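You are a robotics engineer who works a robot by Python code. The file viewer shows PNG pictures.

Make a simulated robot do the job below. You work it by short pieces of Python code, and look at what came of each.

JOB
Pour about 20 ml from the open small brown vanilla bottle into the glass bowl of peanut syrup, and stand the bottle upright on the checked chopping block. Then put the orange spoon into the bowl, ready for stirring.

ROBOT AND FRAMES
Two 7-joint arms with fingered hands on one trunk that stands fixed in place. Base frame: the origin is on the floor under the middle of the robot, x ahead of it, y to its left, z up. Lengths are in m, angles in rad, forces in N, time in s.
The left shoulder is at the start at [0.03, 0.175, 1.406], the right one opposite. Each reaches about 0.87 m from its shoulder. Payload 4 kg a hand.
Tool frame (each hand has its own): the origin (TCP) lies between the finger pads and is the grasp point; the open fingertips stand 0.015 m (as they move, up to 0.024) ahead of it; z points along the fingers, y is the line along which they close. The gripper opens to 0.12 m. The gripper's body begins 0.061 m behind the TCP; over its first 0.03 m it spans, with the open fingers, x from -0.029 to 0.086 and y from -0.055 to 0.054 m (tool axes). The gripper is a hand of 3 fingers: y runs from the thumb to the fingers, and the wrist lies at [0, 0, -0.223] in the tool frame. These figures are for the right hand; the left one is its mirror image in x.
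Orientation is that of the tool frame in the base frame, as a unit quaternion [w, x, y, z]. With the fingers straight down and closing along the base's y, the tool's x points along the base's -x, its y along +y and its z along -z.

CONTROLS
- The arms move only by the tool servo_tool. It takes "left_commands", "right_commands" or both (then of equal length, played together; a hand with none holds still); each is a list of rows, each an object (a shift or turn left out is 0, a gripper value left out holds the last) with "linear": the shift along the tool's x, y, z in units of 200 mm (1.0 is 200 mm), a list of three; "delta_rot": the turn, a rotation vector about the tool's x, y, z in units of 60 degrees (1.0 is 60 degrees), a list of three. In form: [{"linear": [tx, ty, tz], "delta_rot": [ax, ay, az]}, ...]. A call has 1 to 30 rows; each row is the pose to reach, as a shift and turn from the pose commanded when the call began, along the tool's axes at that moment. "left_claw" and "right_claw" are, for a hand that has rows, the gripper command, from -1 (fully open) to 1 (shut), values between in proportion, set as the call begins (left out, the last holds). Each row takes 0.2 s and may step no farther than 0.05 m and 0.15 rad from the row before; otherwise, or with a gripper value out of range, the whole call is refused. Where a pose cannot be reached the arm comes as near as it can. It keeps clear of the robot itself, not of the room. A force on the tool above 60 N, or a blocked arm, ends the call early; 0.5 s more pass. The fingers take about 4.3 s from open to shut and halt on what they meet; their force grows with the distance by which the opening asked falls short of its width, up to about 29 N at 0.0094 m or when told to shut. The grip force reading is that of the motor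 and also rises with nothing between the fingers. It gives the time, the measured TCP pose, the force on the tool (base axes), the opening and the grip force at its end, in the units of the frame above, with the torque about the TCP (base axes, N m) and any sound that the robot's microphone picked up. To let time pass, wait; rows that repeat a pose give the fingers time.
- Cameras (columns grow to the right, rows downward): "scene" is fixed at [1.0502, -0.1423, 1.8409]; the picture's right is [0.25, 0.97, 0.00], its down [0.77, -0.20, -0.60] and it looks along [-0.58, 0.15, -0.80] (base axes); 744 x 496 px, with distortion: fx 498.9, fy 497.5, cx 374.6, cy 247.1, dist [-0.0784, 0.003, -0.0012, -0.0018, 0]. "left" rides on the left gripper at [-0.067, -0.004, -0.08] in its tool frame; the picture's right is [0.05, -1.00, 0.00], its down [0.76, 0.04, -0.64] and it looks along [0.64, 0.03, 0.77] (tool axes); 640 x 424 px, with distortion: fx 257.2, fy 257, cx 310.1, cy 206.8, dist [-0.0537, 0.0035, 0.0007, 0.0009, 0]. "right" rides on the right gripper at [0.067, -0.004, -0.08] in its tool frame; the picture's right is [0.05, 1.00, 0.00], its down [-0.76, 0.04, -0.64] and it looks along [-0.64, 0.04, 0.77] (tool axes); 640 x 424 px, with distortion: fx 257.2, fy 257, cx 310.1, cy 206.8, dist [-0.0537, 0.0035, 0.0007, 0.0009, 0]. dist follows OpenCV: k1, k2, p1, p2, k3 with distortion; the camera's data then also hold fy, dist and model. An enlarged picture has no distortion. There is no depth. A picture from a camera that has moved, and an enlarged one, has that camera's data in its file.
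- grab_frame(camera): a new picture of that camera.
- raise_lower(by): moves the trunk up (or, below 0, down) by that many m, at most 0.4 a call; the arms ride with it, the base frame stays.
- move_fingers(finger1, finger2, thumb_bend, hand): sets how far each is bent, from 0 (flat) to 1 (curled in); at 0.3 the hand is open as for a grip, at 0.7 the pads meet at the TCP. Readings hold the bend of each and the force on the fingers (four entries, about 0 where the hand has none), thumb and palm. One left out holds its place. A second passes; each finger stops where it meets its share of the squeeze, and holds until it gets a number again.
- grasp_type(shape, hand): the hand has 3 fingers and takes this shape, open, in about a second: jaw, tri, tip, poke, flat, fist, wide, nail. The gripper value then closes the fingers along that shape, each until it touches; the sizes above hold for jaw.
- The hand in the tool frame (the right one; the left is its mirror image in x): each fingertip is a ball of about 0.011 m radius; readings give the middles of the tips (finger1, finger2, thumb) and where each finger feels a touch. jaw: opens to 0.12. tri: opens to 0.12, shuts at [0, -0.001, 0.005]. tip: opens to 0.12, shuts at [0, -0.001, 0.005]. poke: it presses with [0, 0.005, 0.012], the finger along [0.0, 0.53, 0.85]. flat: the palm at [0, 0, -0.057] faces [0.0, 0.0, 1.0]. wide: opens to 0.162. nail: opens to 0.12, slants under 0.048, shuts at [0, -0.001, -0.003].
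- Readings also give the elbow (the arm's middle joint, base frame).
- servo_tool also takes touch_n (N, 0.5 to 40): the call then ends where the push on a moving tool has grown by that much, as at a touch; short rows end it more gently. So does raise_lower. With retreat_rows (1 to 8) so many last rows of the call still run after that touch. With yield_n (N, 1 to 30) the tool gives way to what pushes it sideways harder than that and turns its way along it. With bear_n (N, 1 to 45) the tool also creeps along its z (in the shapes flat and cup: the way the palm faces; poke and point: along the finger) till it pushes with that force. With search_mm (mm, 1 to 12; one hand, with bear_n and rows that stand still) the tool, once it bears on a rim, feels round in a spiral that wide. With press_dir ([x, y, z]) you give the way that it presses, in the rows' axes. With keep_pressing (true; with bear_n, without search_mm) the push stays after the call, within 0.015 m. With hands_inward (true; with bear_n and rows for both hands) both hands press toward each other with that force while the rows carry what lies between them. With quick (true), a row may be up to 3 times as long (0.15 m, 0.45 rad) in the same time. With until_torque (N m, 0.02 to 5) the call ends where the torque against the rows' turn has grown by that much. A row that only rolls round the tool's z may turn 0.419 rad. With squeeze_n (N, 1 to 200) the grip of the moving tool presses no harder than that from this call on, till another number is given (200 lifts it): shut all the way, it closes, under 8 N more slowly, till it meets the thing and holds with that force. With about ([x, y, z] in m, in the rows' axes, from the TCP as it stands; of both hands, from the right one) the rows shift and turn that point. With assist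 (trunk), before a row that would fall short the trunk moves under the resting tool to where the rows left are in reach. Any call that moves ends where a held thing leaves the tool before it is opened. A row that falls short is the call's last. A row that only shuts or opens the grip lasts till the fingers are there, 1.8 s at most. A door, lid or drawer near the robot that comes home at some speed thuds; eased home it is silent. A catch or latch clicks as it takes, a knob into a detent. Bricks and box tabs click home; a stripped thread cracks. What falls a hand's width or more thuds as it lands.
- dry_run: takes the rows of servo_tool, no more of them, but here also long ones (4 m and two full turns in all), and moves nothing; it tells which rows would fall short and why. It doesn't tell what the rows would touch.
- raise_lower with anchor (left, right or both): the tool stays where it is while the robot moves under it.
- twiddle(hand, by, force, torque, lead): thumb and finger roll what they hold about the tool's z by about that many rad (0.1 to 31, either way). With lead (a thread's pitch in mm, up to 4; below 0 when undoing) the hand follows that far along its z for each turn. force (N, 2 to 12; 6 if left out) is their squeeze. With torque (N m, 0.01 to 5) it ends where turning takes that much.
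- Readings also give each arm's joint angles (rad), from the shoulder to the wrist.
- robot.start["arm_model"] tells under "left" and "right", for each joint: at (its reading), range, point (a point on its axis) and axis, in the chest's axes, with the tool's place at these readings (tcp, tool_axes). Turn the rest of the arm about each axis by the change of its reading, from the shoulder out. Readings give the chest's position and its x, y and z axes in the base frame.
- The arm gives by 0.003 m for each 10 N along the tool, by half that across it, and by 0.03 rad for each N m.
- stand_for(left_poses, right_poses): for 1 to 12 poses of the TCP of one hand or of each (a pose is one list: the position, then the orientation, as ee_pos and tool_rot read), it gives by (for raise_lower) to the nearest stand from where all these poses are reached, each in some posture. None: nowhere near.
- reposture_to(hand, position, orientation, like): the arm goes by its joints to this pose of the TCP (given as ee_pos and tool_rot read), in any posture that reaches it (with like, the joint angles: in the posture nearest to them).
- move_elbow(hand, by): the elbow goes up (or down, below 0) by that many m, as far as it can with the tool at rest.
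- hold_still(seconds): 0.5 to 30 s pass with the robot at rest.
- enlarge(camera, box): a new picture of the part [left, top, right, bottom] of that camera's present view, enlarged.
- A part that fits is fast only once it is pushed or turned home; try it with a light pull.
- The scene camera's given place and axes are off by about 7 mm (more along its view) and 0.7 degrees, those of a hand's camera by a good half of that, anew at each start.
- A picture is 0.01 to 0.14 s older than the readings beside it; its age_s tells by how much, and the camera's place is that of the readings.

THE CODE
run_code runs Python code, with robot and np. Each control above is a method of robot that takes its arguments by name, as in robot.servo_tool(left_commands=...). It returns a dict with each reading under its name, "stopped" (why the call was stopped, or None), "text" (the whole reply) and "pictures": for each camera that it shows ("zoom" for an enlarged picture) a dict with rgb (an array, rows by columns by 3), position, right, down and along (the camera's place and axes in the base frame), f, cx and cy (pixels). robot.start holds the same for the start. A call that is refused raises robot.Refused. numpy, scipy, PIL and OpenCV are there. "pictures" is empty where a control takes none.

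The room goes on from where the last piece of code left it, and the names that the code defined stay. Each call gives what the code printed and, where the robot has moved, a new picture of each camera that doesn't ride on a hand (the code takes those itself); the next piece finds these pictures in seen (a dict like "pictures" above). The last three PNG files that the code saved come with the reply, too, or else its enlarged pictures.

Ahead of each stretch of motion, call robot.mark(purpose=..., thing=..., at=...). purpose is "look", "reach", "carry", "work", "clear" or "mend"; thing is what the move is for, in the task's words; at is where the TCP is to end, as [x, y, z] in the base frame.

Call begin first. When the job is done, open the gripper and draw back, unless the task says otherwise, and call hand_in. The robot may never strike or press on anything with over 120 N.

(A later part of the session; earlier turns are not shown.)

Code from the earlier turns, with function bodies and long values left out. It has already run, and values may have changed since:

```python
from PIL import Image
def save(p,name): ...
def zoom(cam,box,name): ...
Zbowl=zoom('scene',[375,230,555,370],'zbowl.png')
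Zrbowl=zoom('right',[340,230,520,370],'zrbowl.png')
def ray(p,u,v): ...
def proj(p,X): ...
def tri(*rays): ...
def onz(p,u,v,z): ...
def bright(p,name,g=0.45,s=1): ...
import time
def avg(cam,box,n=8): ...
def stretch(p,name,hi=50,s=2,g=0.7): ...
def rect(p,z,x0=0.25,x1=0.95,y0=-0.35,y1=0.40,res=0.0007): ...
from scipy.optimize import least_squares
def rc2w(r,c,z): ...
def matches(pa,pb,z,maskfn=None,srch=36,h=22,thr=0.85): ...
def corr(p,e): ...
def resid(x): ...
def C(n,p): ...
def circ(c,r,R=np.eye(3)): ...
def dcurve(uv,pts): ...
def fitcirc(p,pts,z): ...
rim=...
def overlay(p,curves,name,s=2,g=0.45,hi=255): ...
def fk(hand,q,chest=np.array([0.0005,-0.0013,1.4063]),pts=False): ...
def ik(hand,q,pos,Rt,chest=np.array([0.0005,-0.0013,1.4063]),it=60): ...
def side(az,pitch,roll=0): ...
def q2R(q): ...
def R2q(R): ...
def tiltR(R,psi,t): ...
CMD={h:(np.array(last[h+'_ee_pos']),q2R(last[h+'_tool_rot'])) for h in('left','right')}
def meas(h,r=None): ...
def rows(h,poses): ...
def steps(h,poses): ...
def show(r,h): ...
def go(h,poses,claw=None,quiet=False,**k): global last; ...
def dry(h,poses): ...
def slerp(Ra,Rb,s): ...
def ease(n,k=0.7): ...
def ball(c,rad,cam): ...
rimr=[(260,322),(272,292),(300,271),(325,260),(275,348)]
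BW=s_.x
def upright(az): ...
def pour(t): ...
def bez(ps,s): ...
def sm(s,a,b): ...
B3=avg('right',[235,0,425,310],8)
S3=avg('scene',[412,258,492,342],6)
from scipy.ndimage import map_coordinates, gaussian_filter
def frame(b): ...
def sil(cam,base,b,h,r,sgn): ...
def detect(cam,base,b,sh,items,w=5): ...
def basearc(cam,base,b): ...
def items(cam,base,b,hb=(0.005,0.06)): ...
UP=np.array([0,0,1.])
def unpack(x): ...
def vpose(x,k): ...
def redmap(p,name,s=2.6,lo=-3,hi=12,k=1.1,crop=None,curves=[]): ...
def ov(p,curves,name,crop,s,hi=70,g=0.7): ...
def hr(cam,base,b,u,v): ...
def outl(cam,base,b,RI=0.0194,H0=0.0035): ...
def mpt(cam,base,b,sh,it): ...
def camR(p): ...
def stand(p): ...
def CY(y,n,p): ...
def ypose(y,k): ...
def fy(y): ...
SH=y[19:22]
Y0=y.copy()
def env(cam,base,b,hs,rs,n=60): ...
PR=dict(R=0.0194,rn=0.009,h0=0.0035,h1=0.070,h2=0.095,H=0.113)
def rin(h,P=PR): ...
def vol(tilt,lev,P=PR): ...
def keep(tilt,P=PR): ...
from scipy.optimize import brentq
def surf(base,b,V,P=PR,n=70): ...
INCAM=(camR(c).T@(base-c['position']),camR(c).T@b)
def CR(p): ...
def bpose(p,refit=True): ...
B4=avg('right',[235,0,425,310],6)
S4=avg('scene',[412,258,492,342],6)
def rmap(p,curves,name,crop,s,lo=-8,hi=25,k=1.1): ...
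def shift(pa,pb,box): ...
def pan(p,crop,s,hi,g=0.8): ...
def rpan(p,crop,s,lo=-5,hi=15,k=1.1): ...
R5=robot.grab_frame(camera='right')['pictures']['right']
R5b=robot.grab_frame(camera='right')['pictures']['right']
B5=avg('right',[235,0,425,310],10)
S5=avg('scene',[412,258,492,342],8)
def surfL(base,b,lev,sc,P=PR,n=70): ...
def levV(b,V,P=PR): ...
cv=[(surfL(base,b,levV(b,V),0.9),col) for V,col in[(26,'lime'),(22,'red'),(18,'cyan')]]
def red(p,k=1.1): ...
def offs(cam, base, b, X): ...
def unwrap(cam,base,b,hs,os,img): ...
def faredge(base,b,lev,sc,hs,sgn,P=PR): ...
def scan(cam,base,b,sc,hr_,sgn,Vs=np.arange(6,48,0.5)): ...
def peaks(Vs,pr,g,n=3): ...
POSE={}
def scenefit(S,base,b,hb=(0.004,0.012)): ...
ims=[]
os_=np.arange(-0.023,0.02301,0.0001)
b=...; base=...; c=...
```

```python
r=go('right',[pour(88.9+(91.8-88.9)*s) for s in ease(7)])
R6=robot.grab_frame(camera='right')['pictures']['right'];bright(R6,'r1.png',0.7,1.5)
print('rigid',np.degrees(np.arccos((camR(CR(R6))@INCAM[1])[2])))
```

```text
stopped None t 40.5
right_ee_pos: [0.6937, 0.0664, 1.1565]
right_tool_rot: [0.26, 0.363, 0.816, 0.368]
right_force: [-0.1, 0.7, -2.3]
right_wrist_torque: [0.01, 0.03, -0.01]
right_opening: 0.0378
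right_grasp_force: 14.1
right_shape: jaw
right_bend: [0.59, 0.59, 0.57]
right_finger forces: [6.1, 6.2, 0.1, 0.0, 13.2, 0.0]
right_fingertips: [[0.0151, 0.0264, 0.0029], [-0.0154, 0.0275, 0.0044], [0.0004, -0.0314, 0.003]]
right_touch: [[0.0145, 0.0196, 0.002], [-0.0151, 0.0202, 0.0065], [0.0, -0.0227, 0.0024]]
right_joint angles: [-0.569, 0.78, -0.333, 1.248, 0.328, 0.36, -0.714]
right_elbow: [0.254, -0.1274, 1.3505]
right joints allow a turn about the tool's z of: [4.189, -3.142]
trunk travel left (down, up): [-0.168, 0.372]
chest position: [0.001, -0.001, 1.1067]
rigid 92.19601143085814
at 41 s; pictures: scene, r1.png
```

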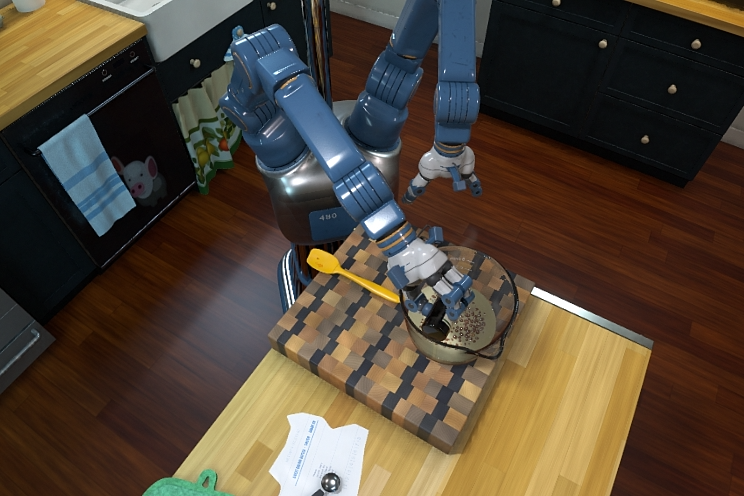

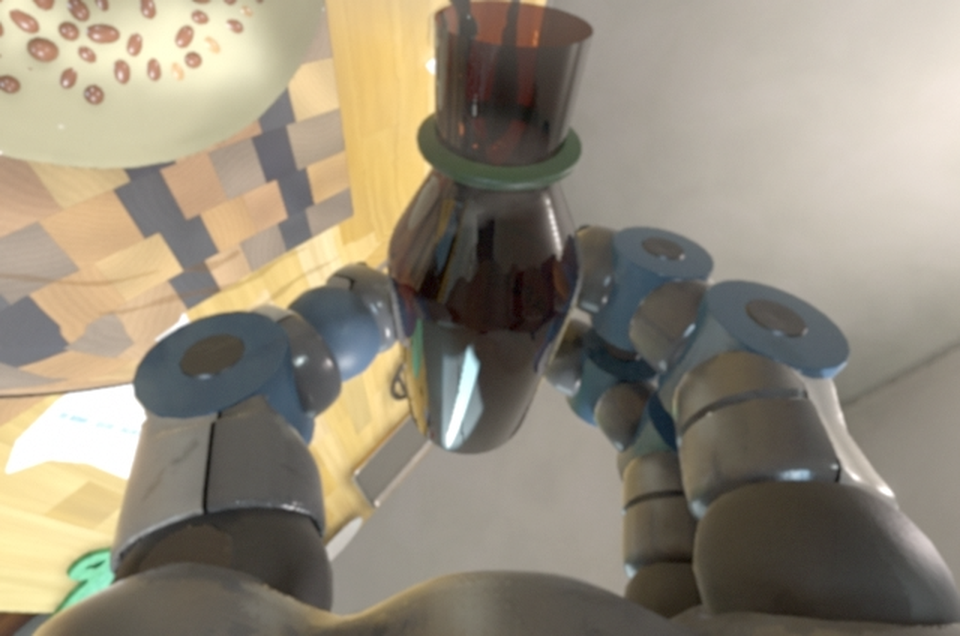

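```python
time.sleep(4)
R6b=robot.grab_frame(camera='right')['pictures']['right']
B6=avg('right',[235,0,425,310],10);S6=avg('scene',[412,258,492,342],8)
R6c=robot.grab_frame(camera='right')['pictures']['right']
def report(nm,B,S,Vl):
    c,base,b=POSE[nm]=bpose(B)
    print(nm,[ (h,peaks(*scan(c,base,b,0.89,h,1),3)) for h in[(0.005,0.014),(0.02,0.04),(0.04,0.058),(0.066,0.074)]])
    cv=[(surfL(base,b,levV(b,V),0.89),col) for V,col in zip(Vl,['lime','red','cyan'])]
    rmap(c,cv,'o2.png',(200,0,440,340),4.5,lo=-2,hi=22)
def strips(lst):
    ims=[]
    for nm,S,Vl in lst:
        c,base,b=scenefit(S,*POSE[nm][1:])
        U=unwrap(c,base,b,np.arange(0.06,0,-0.0005),os_,red(c));U=np.sign(U)*np.abs(U*1e-4)**.5*255
        im=np.repeat(np.repeat(np.clip((U+5)/20,0,1)[...,None]*255,3,2),3,0).repeat(3,1)
        for k in range(-22,23):
            j=int(round((k+23)*30));im[:14 if k%5 else 30,j:j+2]=(255,0,0)
        for V,col in zip(Vl,[(0,255,0),(255,0,0),(0,255,255)]):
            for h,o in offs(c,base,b,surfL(base,b,levV(b,V),0.88)):
                i=int((60-h)*6);j=int(round((-o+23)*30))
                if 0<=i<358: im[i:i+2,j:j+3]=col
        ims.append(im)
    Image.fromarray(np.vstack(ims).astype(np.uint8)).save('s1.png')
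report('92',B6,S6,(20,17,14))
strips([('82',S4,(37,34,31)),('89',S5,(29,26,23)),('92',S6,(20,17,14))])
Image.fromarray(np.hstack([pan(p_,(250,0,420,170),3,130) for p_ in(R6,R6b,R6c)])).save('r1.png')
```

```text
tilt rigid 92.2 refit 92.1 mouth [0.6448 0.1119 1.1508]
92 [((0.005, 0.014), [(20.0, 6.5), (7.0, 2.62), (34.0, 0.02)]), ((0.02, 0.04), [(7.0, 0.57), (22.5, 0.18), (38.0, 0.07)]), ((0.04, 0.058), [(8.5, 0.54), (24.0, 0.26), (11.5, 0.19)]), ((0.066, 0.074), [(19.5, 1.18), (9.0, 0.91), (37.0, 0.3)])]
at 45 s; pictures: o2.png, s1.png, r1.png
```

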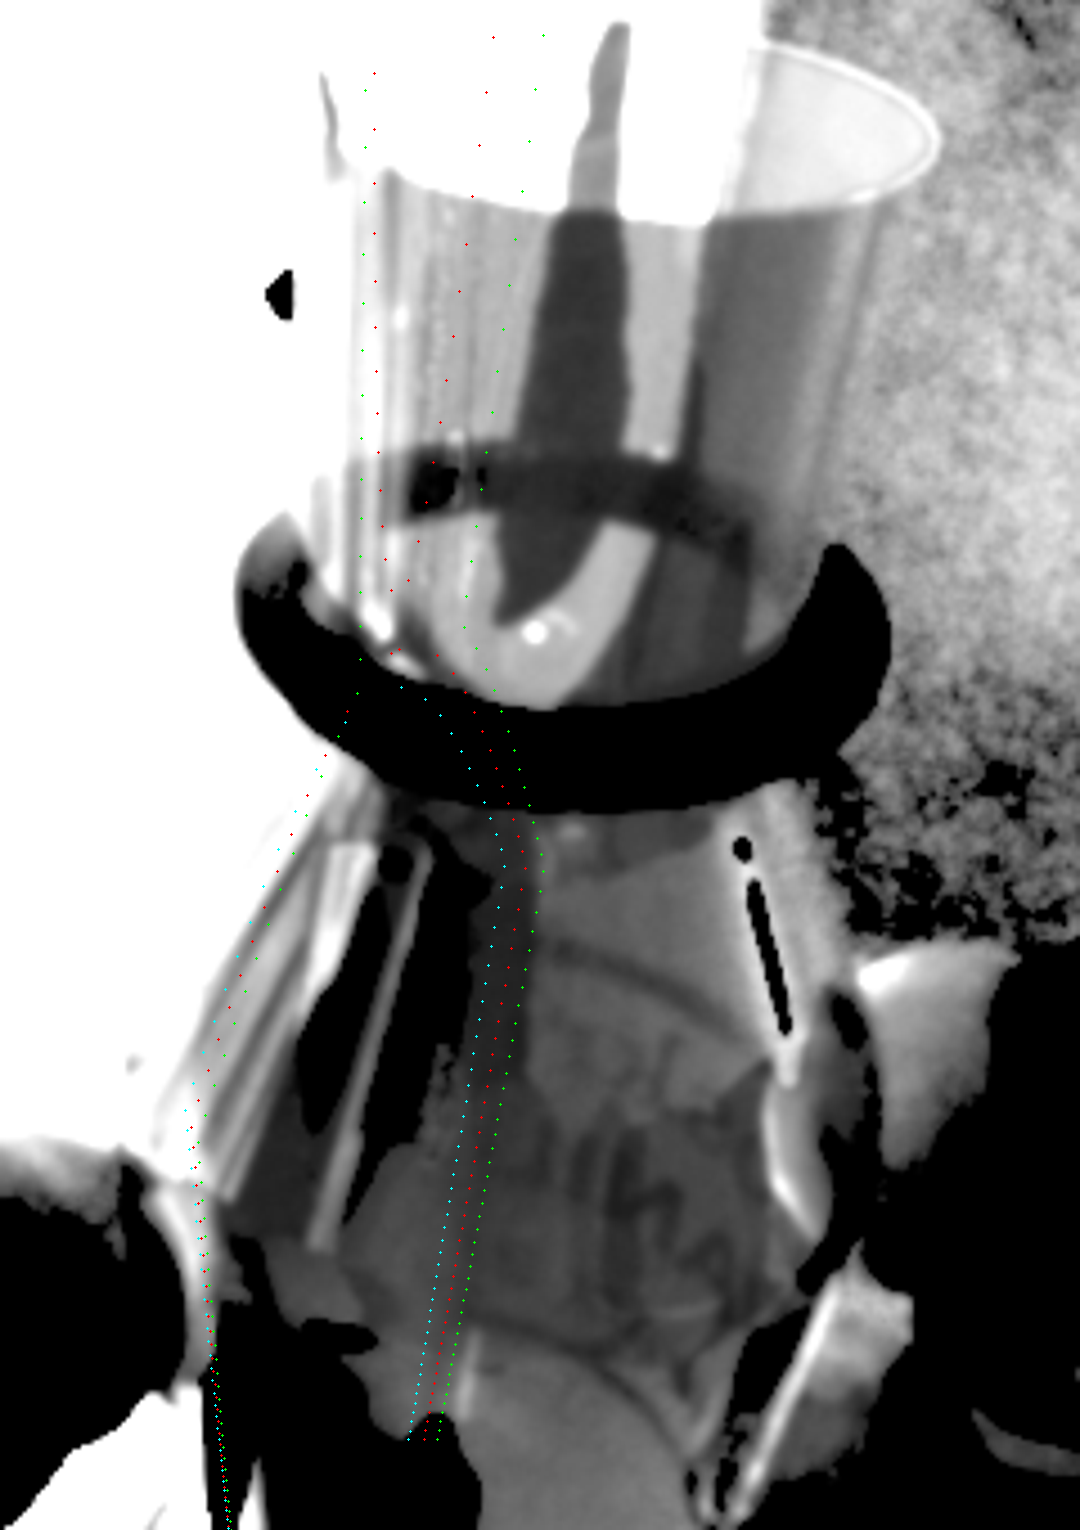

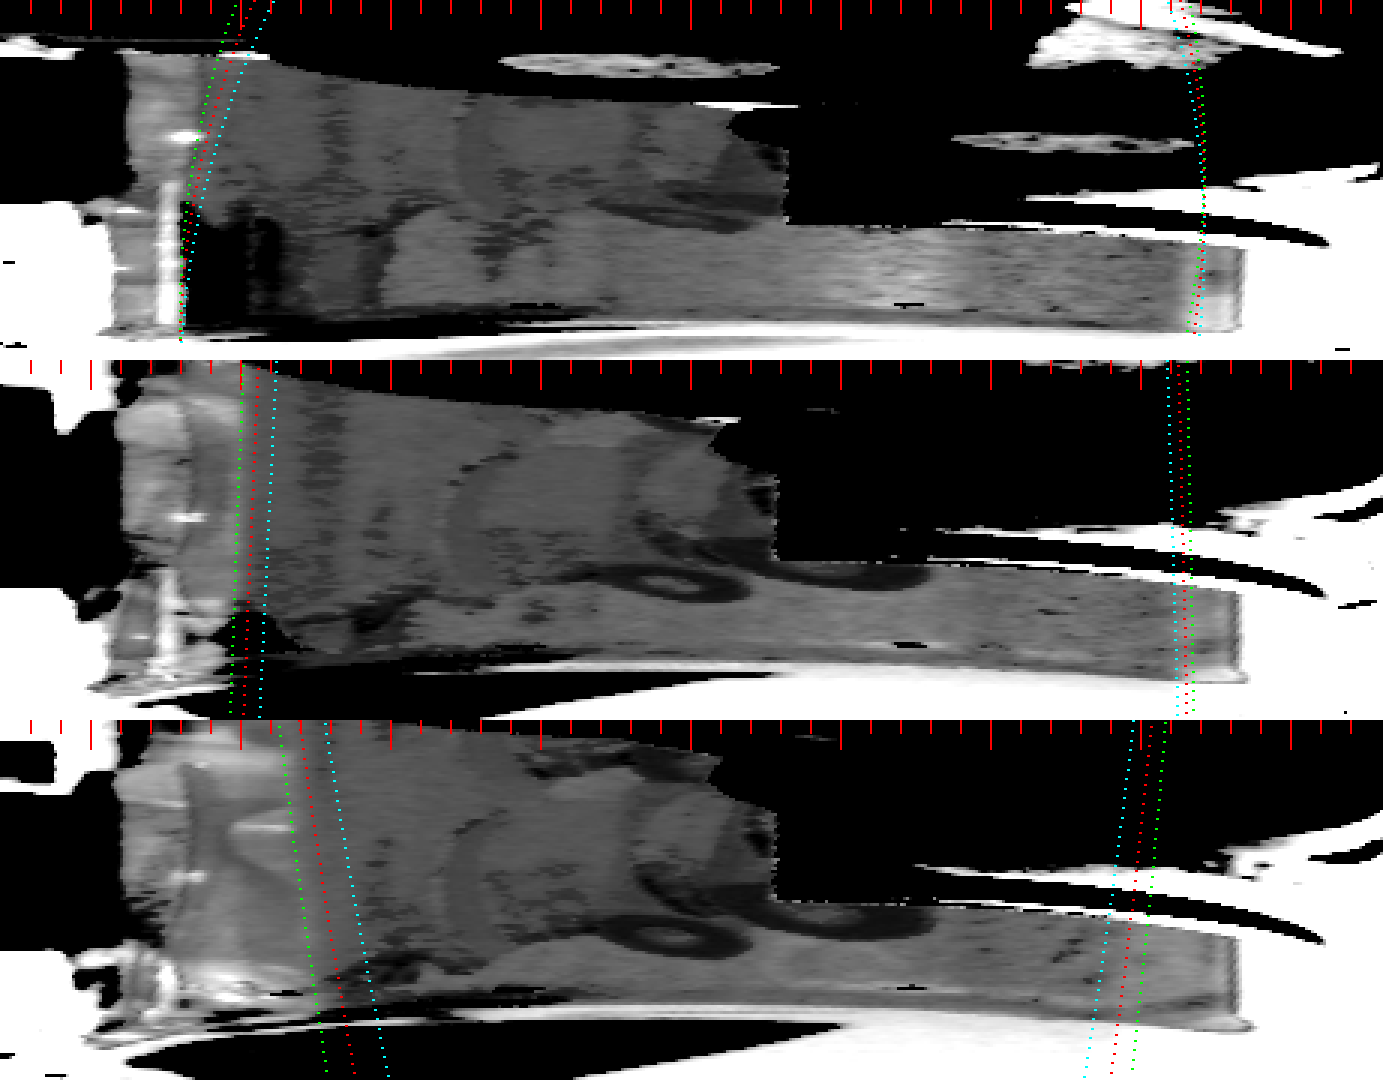

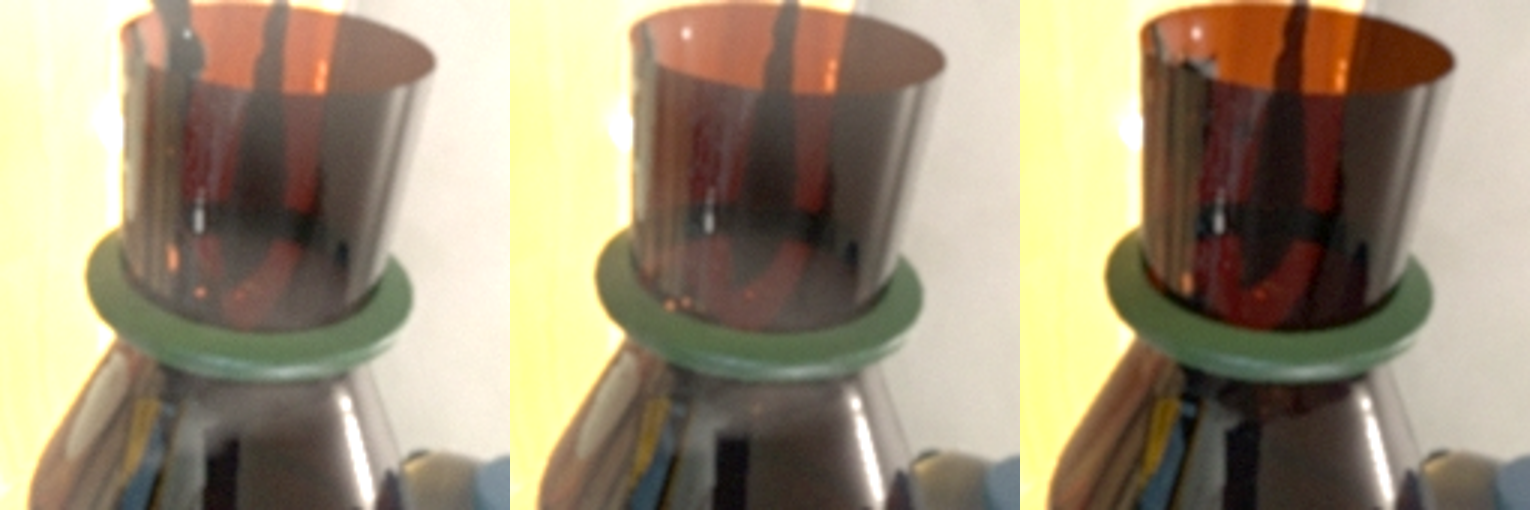

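```python
P2=dict(PR,rn=0.0075);print([(t,round(keep(t,P2),1)) for t in(89.15,92.15,93,93.5,94,94.5,95)])
r=go('right',[pour(91.8+2.0*s) for s in ease(5)],quiet=True);print(r['stopped'],r['time_s'])
time.sleep(4)
R7=robot.grab_frame(camera='right')['pictures']['right'];bright(R7,'r1.png',0.7,1.5)
B7=avg('right',[235,0,425,310],10);S7=avg('scene',[412,258,492,342],8)
report('94',B7,S7,(18,15,12))
strips([('92',S6,(20,17,14)),('94',S7,(18,15,12))])
```

```text
[(89.15, np.float64(25.9)), (92.15, np.float64(18.0)), (93, np.float64(16.2)), (93.5, np.float64(15.2)), (94, np.float64(14.2)), (94.5, np.float64(13.2)), (95, np.float64(12.2))]
None 48.0
tilt rigid 94.38 refit 94.33 mouth [0.6436 0.112  1.1474]
94 [((0.005, 0.014), [(8.5, 6.16), (28.5, 0.82), (16.0, 0.71)]), ((0.02, 0.04), [(8.0, 0.48), (36.0, 0.06), (20.5, 0.06)]), ((0.04, 0.058), [(8.0, 0.4), (23.0, 0.25), (35.5, 0.16)]), ((0.066, 0.074), [(7.5, 0.88), (16.0, 0.85), (12.0, 0.43)])]
at 53 s; pictures: scene, r1.png, o2.png, s1.png
```

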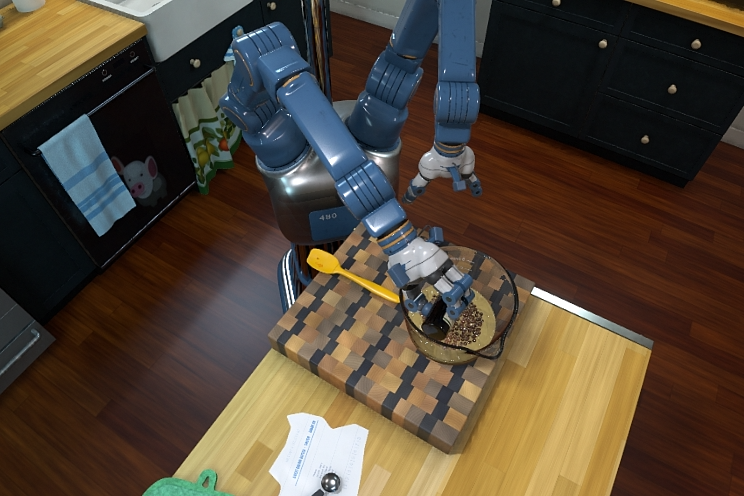

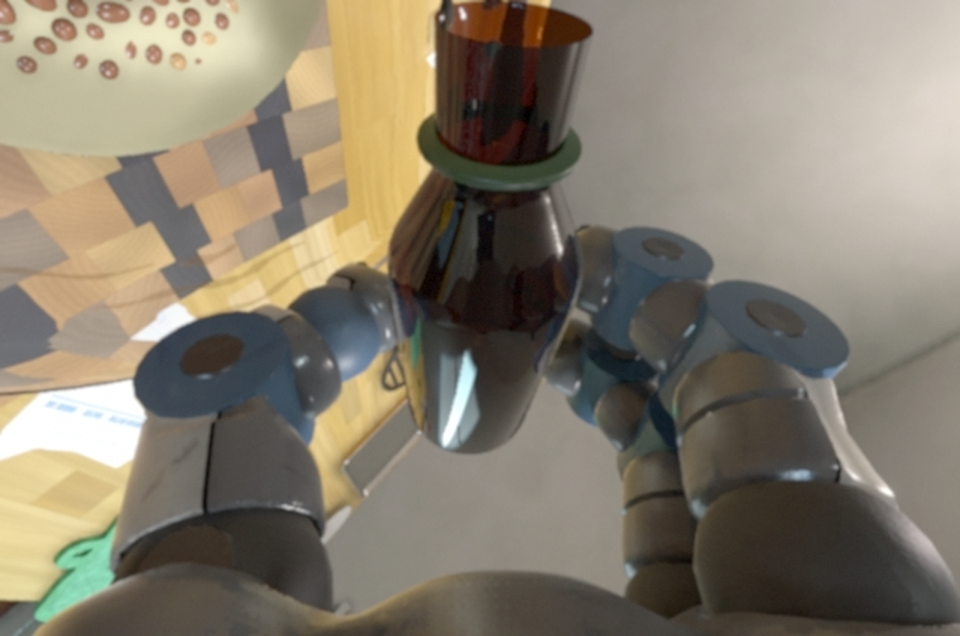

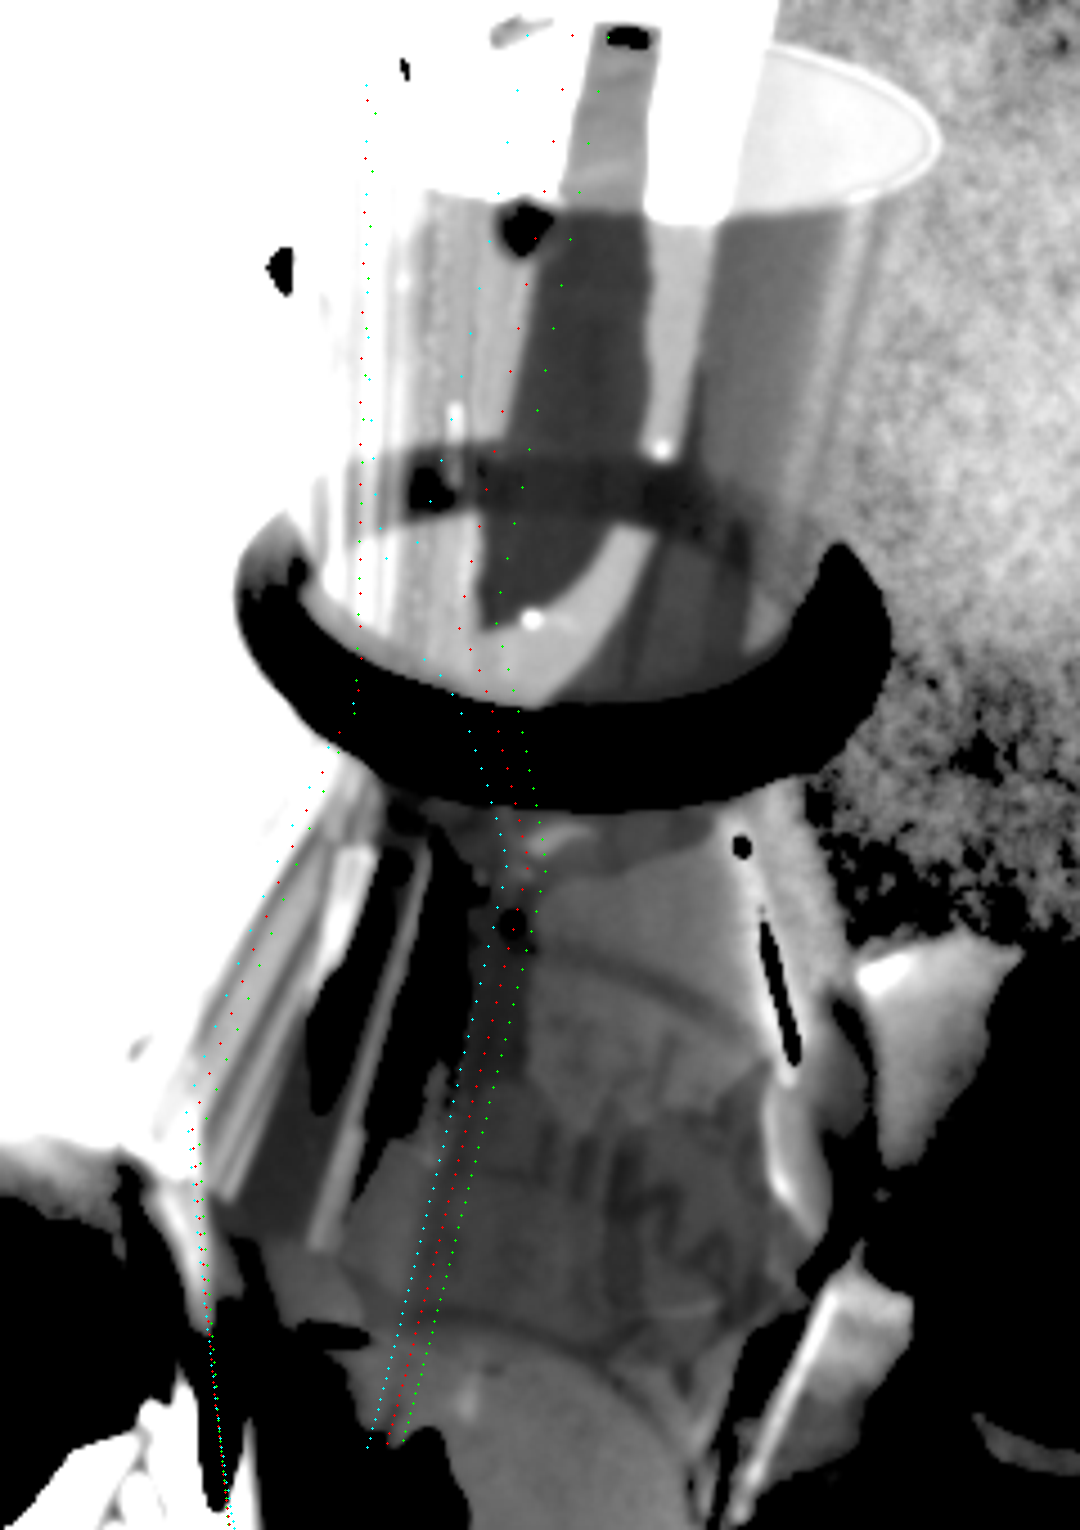

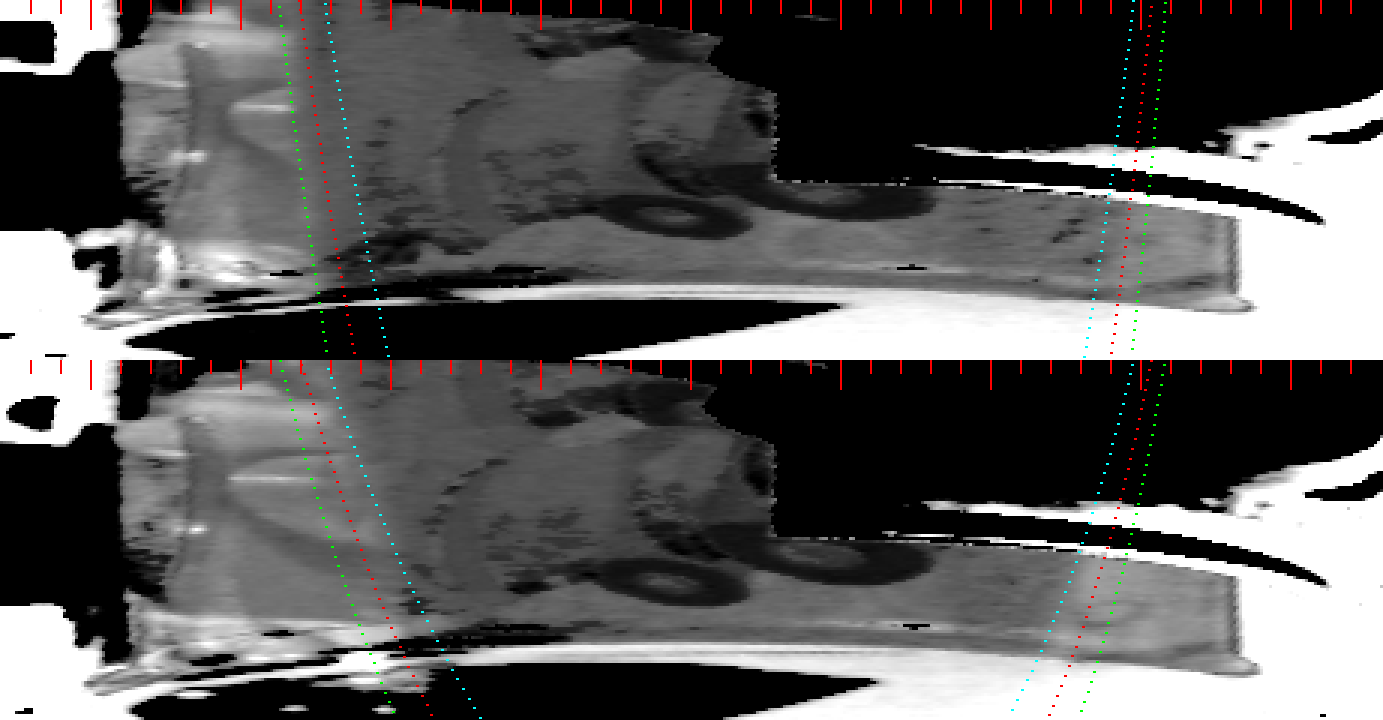

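```python
robot.mark(purpose='work',thing='vanilla bottle (tip back to end the pour)',at=pour(70)[0].tolist())
r=go('right',[pour(93.8+(70-93.8)*s) for s in ease(7,0.5)])
B8=avg('right',[235,0,425,310],10);S8=avg('scene',[412,258,492,342],8)
c,base,b=POSE['70b']=bpose(B8)
print([ (h,peaks(*scan(c,base,b,1,h,1),3)) for h in[(0.005,0.014),(0.02,0.04),(0.04,0.05)]])
cv=[(surfL(base,b,levV(b,V),1),col) for V,col in zip((17,14,11),['lime','red','cyan'])]
rmap(c,cv,'o2.png',(200,120,440,422),4.5,lo=-2,hi=22)
c2,base2,b2=scenefit(S8,base,b);cv=[(surfL(base2,b,levV(b,V),1),col) for V,col in zip((17,14,11),['lime','red','cyan'])]
rmap(c2,cv,'o1.png',(180,220,390,500),5,lo=-5,hi=15)
Image.fromarray(np.vstack([S3['rgb'],S8['rgb']]).astype(np.uint8)).resize((1116,1500),Image.LANCZOS).save('s1.png')
```

```text
stopped None t 54.8
right_ee_pos: [0.6901, 0.0689, 1.164]
right_tool_rot: [0.098, 0.44, 0.791, 0.414]
right_force: [0.3, 0.1, -1.1]
right_wrist_torque: [0.0, 0.02, -0.01]
right_opening: 0.0378
right_grasp_force: 13.9
right_shape: jaw
right_bend: [0.59, 0.59, 0.57]
right_finger forces: [6.1, 6.2, 0.1, 0.1, 13.2, 0.1]
right_fingertips: [[0.0151, 0.0264, 0.0029], [-0.0154, 0.0275, 0.0044], [0.0004, -0.0314, 0.003]]
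right_touch: [[0.0151, 0.0201, 0.0017], [-0.0157, 0.0194, 0.0061], [-0.0002, -0.023, 0.0026]]
right_joint angles: [-0.424, 0.831, -0.216, 1.033, 0.469, 0.688, -0.604]
right_elbow: [0.2788, -0.1458, 1.3292]
right joints allow a turn about the tool's z of: [3.84, -2.967]
trunk travel left (down, up): [-0.168, 0.372]
chest position: [0.001, -0.0008, 1.1067]
tilt rigid 70.72 refit 70.51 mouth [0.6441 0.115  1.1859]
[((0.005, 0.014), [(11.5, 159.88), (36.5, 0.31), (40.5, 0.28)]), ((0.02, 0.04), [(10.0, 1.21), (43.5, 0.17), (34.0, 0.05)]), ((0.04, 0.05), [(13.0, 2.0), (16.5, 1.11), (30.5, 0.08)])]
at 55 s; pictures: scene, o2.png, o1.png, s1.png
```

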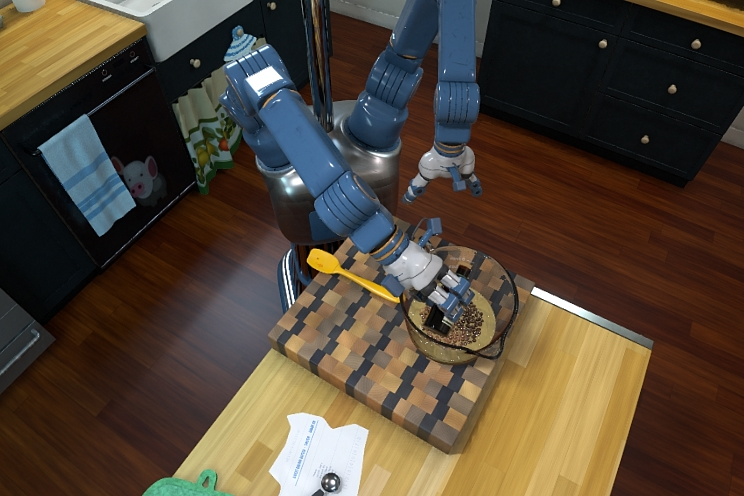

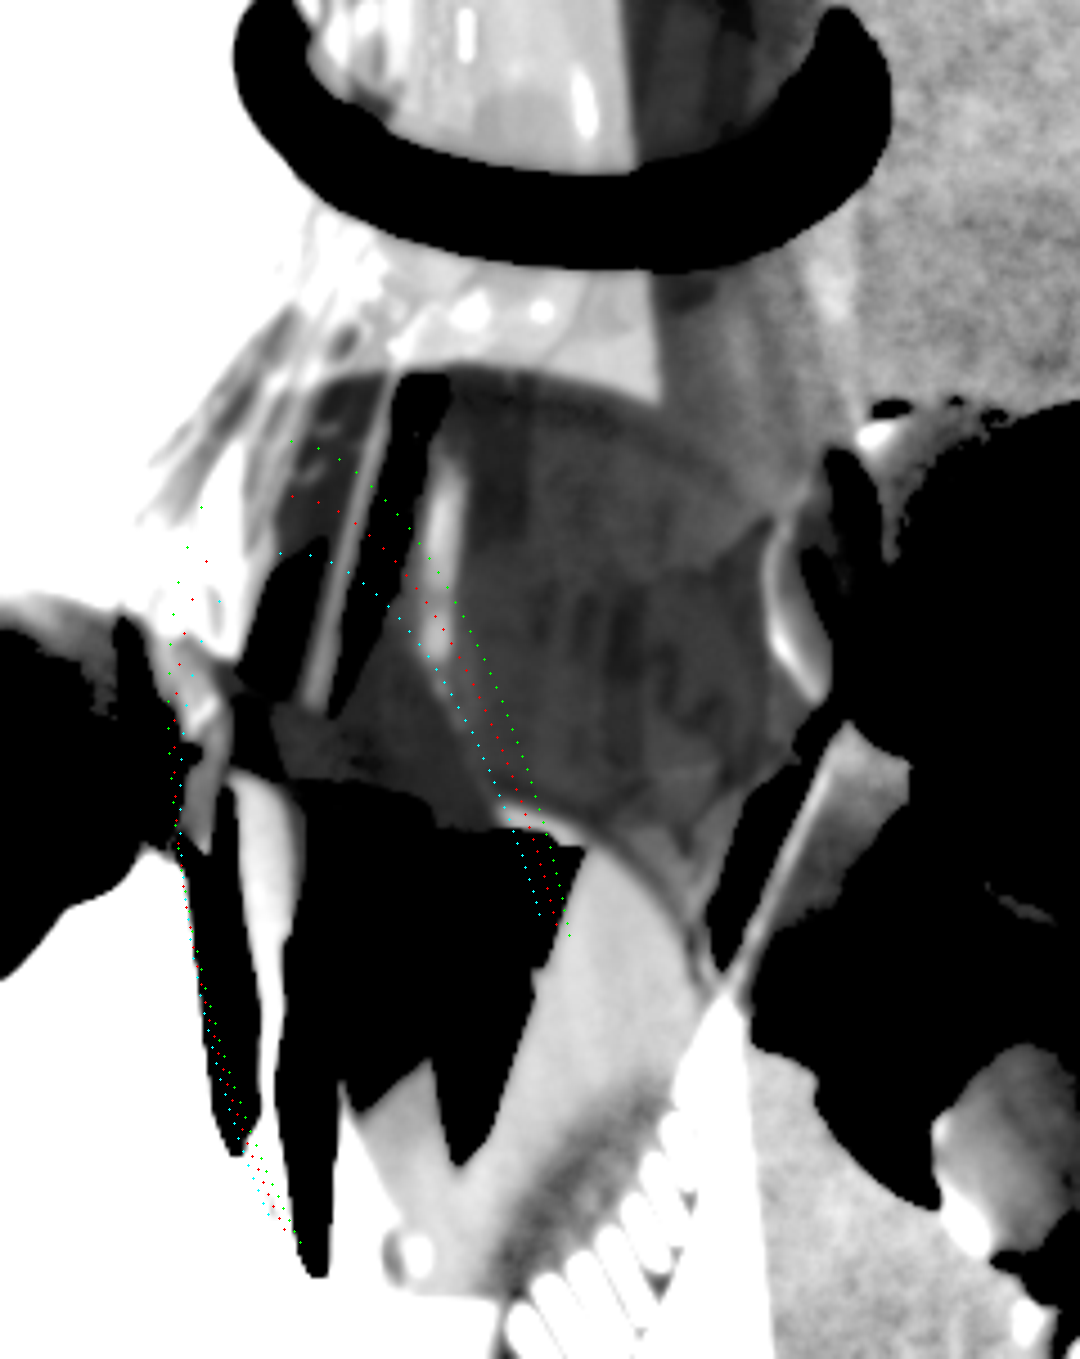

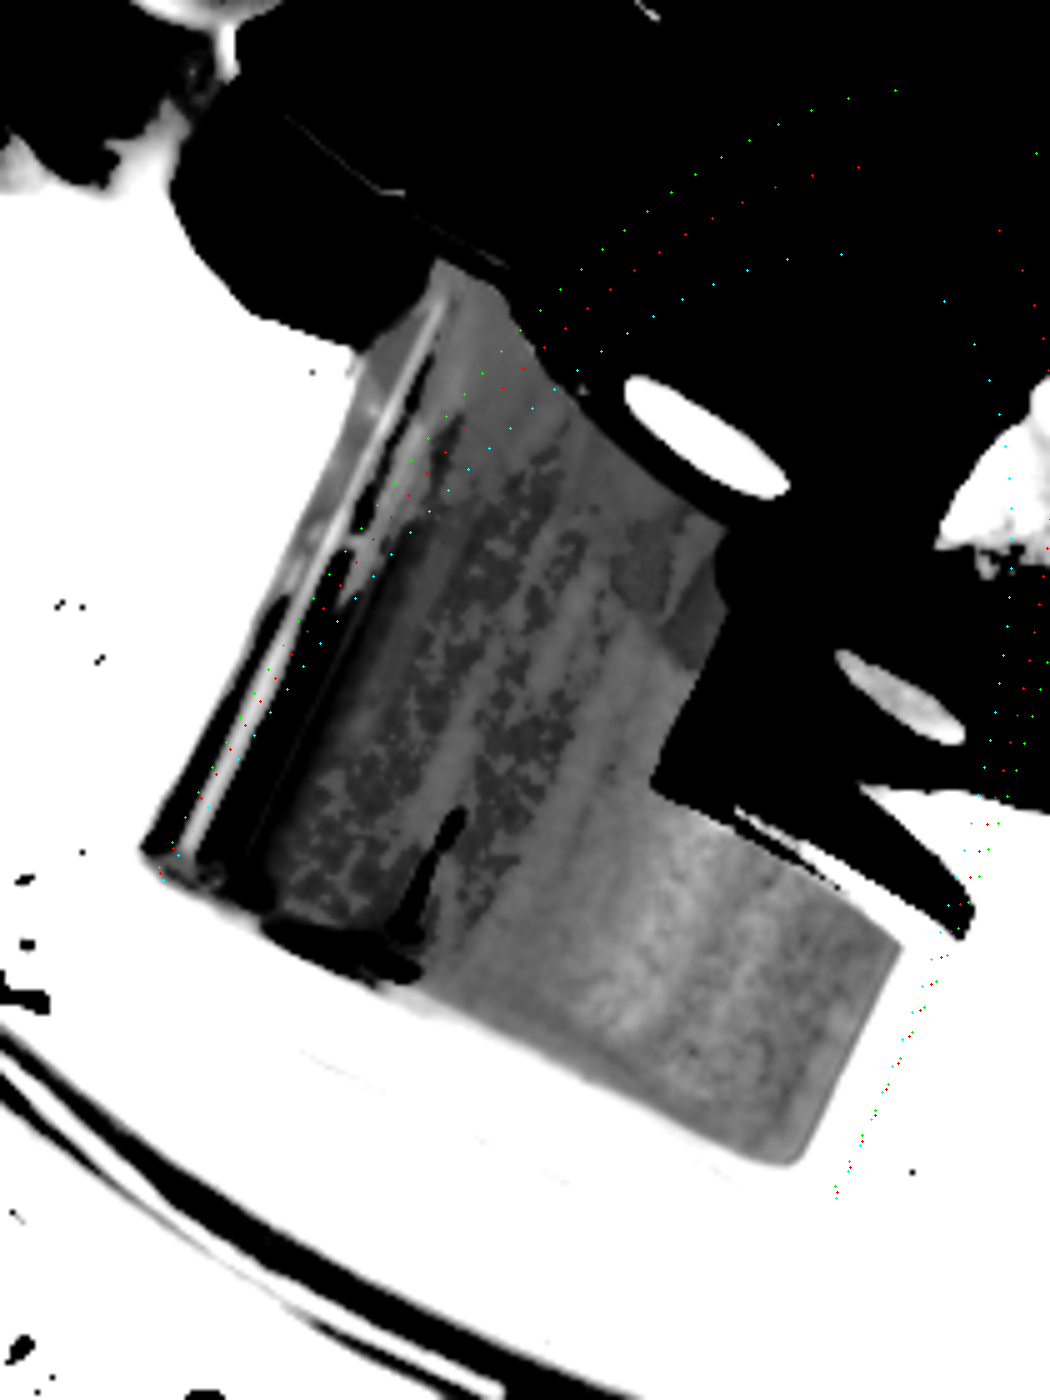

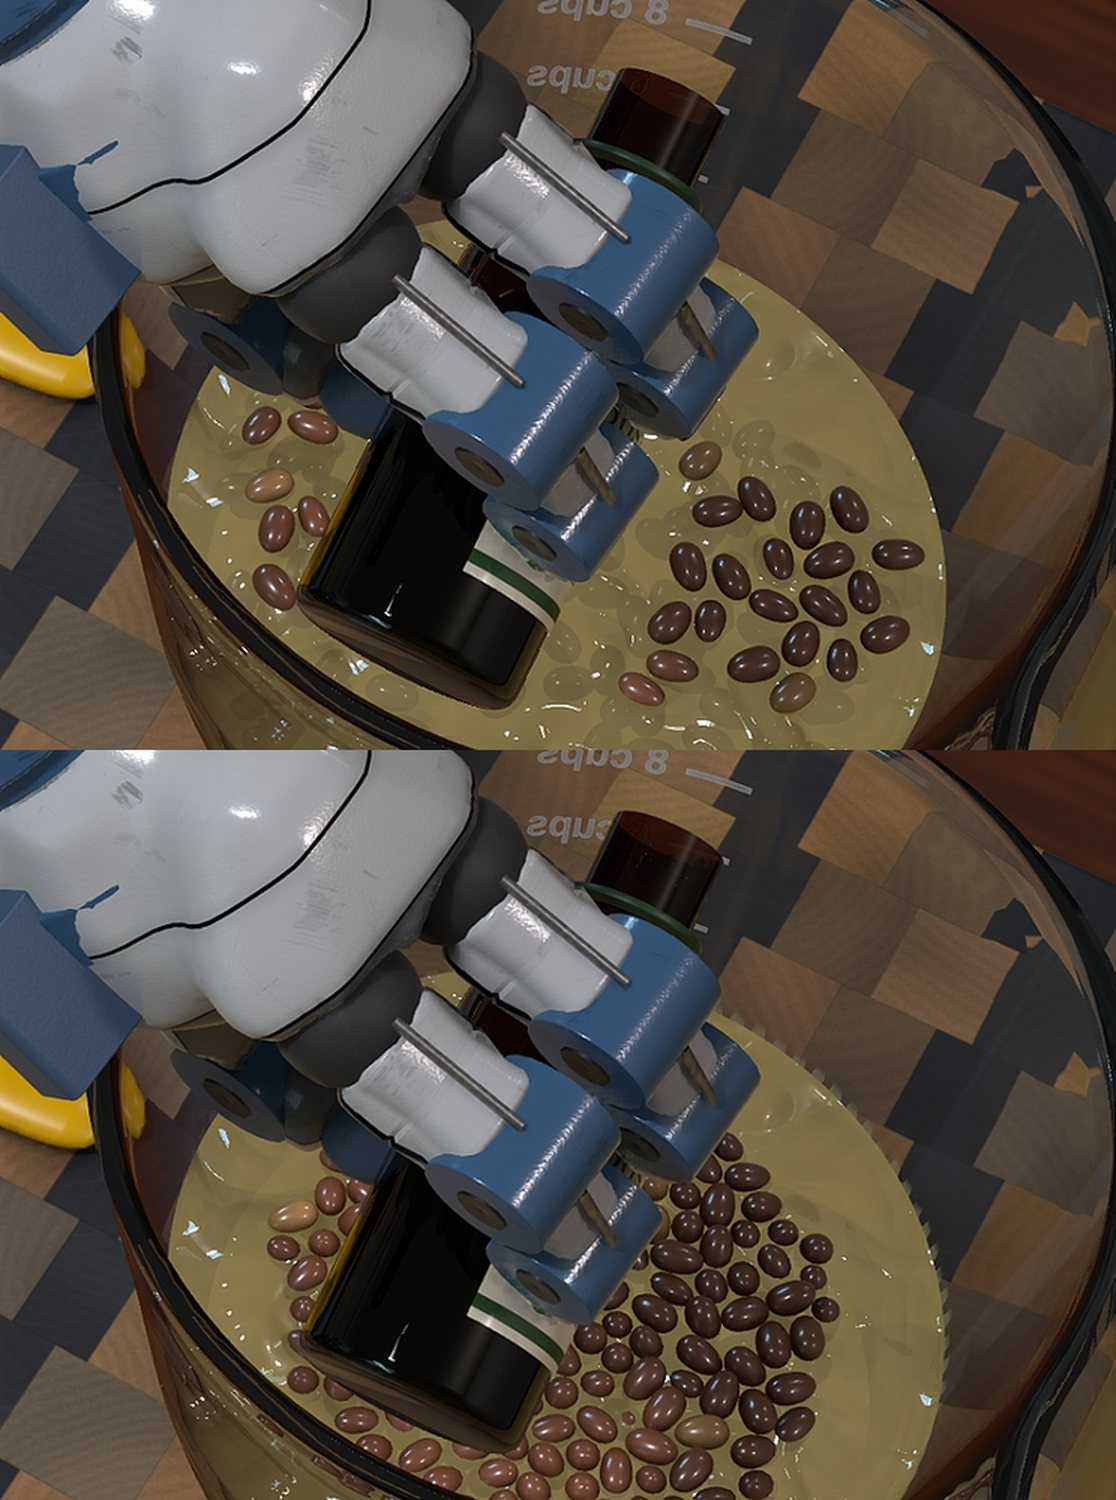

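```python
cs3=CY(Y0,'scene',S3);cb=CY(Y0,'scene',Zbowl)
sy=[(168,290),(185,240),(230,203),(300,184),(370,195),(430,230),(470,290),(477,340),(462,390)]
def f(x): return np.r_[[np.linalg.norm(onz(cb,u,v,x[2])[:2]-x[:2])-x[3] for u,v in rim],[np.linalg.norm(onz(CY(Y0,'right',Zrbowl),u,v,x[2])[:2]-x[:2])-x[3] for u,v in rimr]]
BW=least_squares(f,BW).x;print(BW)
for z in(1.0,1.005,1.01,1.015):print(z,fitcirc(cb,sy,z)[0])
for z in(0.975,0.98):print('foot',z,fitcirc(cb,[(175,385),(200,425),(250,463),(330,478),(400,460)],z)[0])
for bx in[(605,420,628,445),(590,462,612,488),(125,305,165,345),(138,375,168,400),(495,225,545,270),(560,240,580,260)]:
    try:
        sft,cc_=shift(S3,S8,bx);X=onz(cs3,(bx[0]+bx[2])/2,(bx[1]+bx[3])/2,1.007);d=(proj(cs3,X+[0,0,0.001])-proj(cs3,X))[0];print(bx,sft,cc_,d,'mm',sft@d/(d@d))
    except Exception as e:print(bx,'fail')
```

```text
[0.6406 0.1158 1.1022 0.1013]
1.0 [0.6356 0.1196 0.084 ]
1.005 [0.638  0.1181 0.0835]
1.01 [0.6404 0.1165 0.083 ]
1.015 [0.6428 0.115  0.0825]
foot 0.975 [0.6385 0.1158 0.0808]
foot 0.98 [0.6408 0.1144 0.0803]
(605, 420, 628, 445) [-1.314  1.184] 0.9653 [ 0.6213 -1.4636] mm -1.00838850220909
(590, 462, 612, 488) [-1.287  1.547] 0.9913 [ 0.6137 -1.4404] mm -1.2311843755542793
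(125, 305, 165, 345) [-0.043  1.662] 0.9549 [ 0.2071 -1.5201] mm -1.077221357457602
(138, 375, 168, 400) [0.639 0.907] 0.9873 [ 0.217  -1.4883] mm -0.5354288192163478
(495, 225, 545, 270) [-0.307 -0.076] 0.921 [ 0.5152 -1.5565] mm -0.014832092554604024
(560, 240, 580, 260) [-2.932 -1.574] 0.9563 [ 0.557  -1.5552] mm 0.29850751164289885
at 55 s; pictures: none, as the robot has not moved
```

```python
pm,Rm=meas('right');c,base,b=POSE['70b']
bt=Rm.T@b;baset=Rm.T@(base-pm);print(bt,baset)
ZB=Y0[18];Rs=upright(60);SP=np.array([0.635,-0.095,ZB]);Ps=SP-Rs@baset
p0,R0=CMD['right'];path=[]
for s in ease(22,0.85):
    path.append((bez([p0,p0+[-0.025,-0.09,0.035],[Ps[0],Ps[1]-0.015,1.19],Ps+[0,0,0.007]],s),slerp(R0,Rs,sm(s,0,0.85))))
for p_,R_ in path[1::2]:
    ba=p_+R_@baset;print(p_,round(np.degrees(np.arccos(min(1,(R_@bt)[2])))),np.linalg.norm(ba[:2]-BW[:2]).round(3),ba[2].round(3))
print(steps('right',path));d=robot.dry_run(right_commands=rows('right',path))['text'];print(d)
if d.startswith('every') and steps('right',path)[1]<0.149:
    robot.mark(purpose='carry',thing='vanilla bottle',at=Ps.tolist())
    r=go('right',path,quiet=True);print(r['stopped'])
    if not r['stopped']:
        r=go('right',[(Ps+[0,0,dz],Rs) for dz in np.arange(0.005,-0.0051,-0.0015)],touch_n=2.0)
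    Z9=zoom('scene',[280,280,420,390],'z5.png')
    B9=robot.enlarge(camera='right',box=[235,0,425,310])['pictures']['zoom'];c,base,b=bpose(B9);print(base,b)
```

```text
[ 0.9786 -0.0032 -0.2058] [-0.0429  0.0008  0.0117]
[0.6886 0.0613 1.1694] 69 0.113 1.152
[0.6833 0.043  1.1751] 65 0.123 1.155
[0.6758 0.0179 1.1805] 58 0.138 1.156
[ 0.6668 -0.0108  1.182 ] 47 0.157 1.151
[ 0.6573 -0.0395  1.1765] 34 0.176 1.139
[ 0.6485 -0.0646  1.1616] 21 0.192 1.12
[ 0.6415 -0.0832  1.1369] 10 0.203 1.093
[ 0.6367 -0.0942  1.1045] 2 0.209 1.06
[ 0.6341 -0.0983  1.0697] 0 0.212 1.025
[ 0.6333 -0.0981  1.0399] 0 0.212 0.996
[ 0.6332 -0.0969  1.0238] 0 0.211 0.979
(np.float64(0.017822077861109856), 0.12219058644682948)
every row is in reach
right fingertips at the last pose, as now bent (base frame): [[0.659, -0.106, 1.037], [0.656, -0.112, 1.008], [0.606, -0.08, 1.023]]
None
stopped stopped in row 6 (right hand): the force on the tool changed by as much as was asked; the commanded pose now lies on the row's line, as far along as the tool got t 61.9
right_ee_pos: [0.6322, -0.0989, 1.0171]
right_tool_rot: [-0.314, 0.674, 0.388, 0.545]
right_force: [0.0, 0.3, 0.1]
right_wrist_torque: [-0.02, -0.02, 0.0]
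right_opening: 0.0379
right_grasp_force: 13.7
right_shape: jaw
right_bend: [0.59, 0.59, 0.57]
right_finger forces: [6.6, 6.4, 0.0, 0.0, 12.8, 0.0]
right_fingertips: [[0.0151, 0.0282, 0.0038], [-0.0154, 0.0275, 0.0044], [0.0, -0.0306, 0.0033]]
right_touch: [[0.015, 0.0204, 0.0027], [-0.0152, 0.0196, 0.0062], [0.0, -0.0214, 0.0015]]
right_joint angles: [0.298, 0.831, 0.091, 1.555, 1.384, 0.923, -0.864]
right_elbow: [0.2893, -0.315, 1.2652]
right joints allow a turn about the tool's z of: [3.84, -3.665]
trunk travel left (down, up): [-0.167, 0.373]
chest position: [0.0005, 0.0006, 1.1049]
stopped in row 6 (right hand): the force on the tool changed by as much as was asked; the commanded pose now lies on the row's line, as far along as the tool got
z5.png {'f': 2234.4, 'cx': 482.8, 'cy': -148.0} (500, 744, 3)
tilt rigid 1.13 refit 0.33 mouth [ 0.6322 -0.0973  1.0851]
[ 0.6329 -0.0971  0.9721] [-0.0057 -0.0014  1.    ]
at 62 s; pictures: scene, z5.png
```

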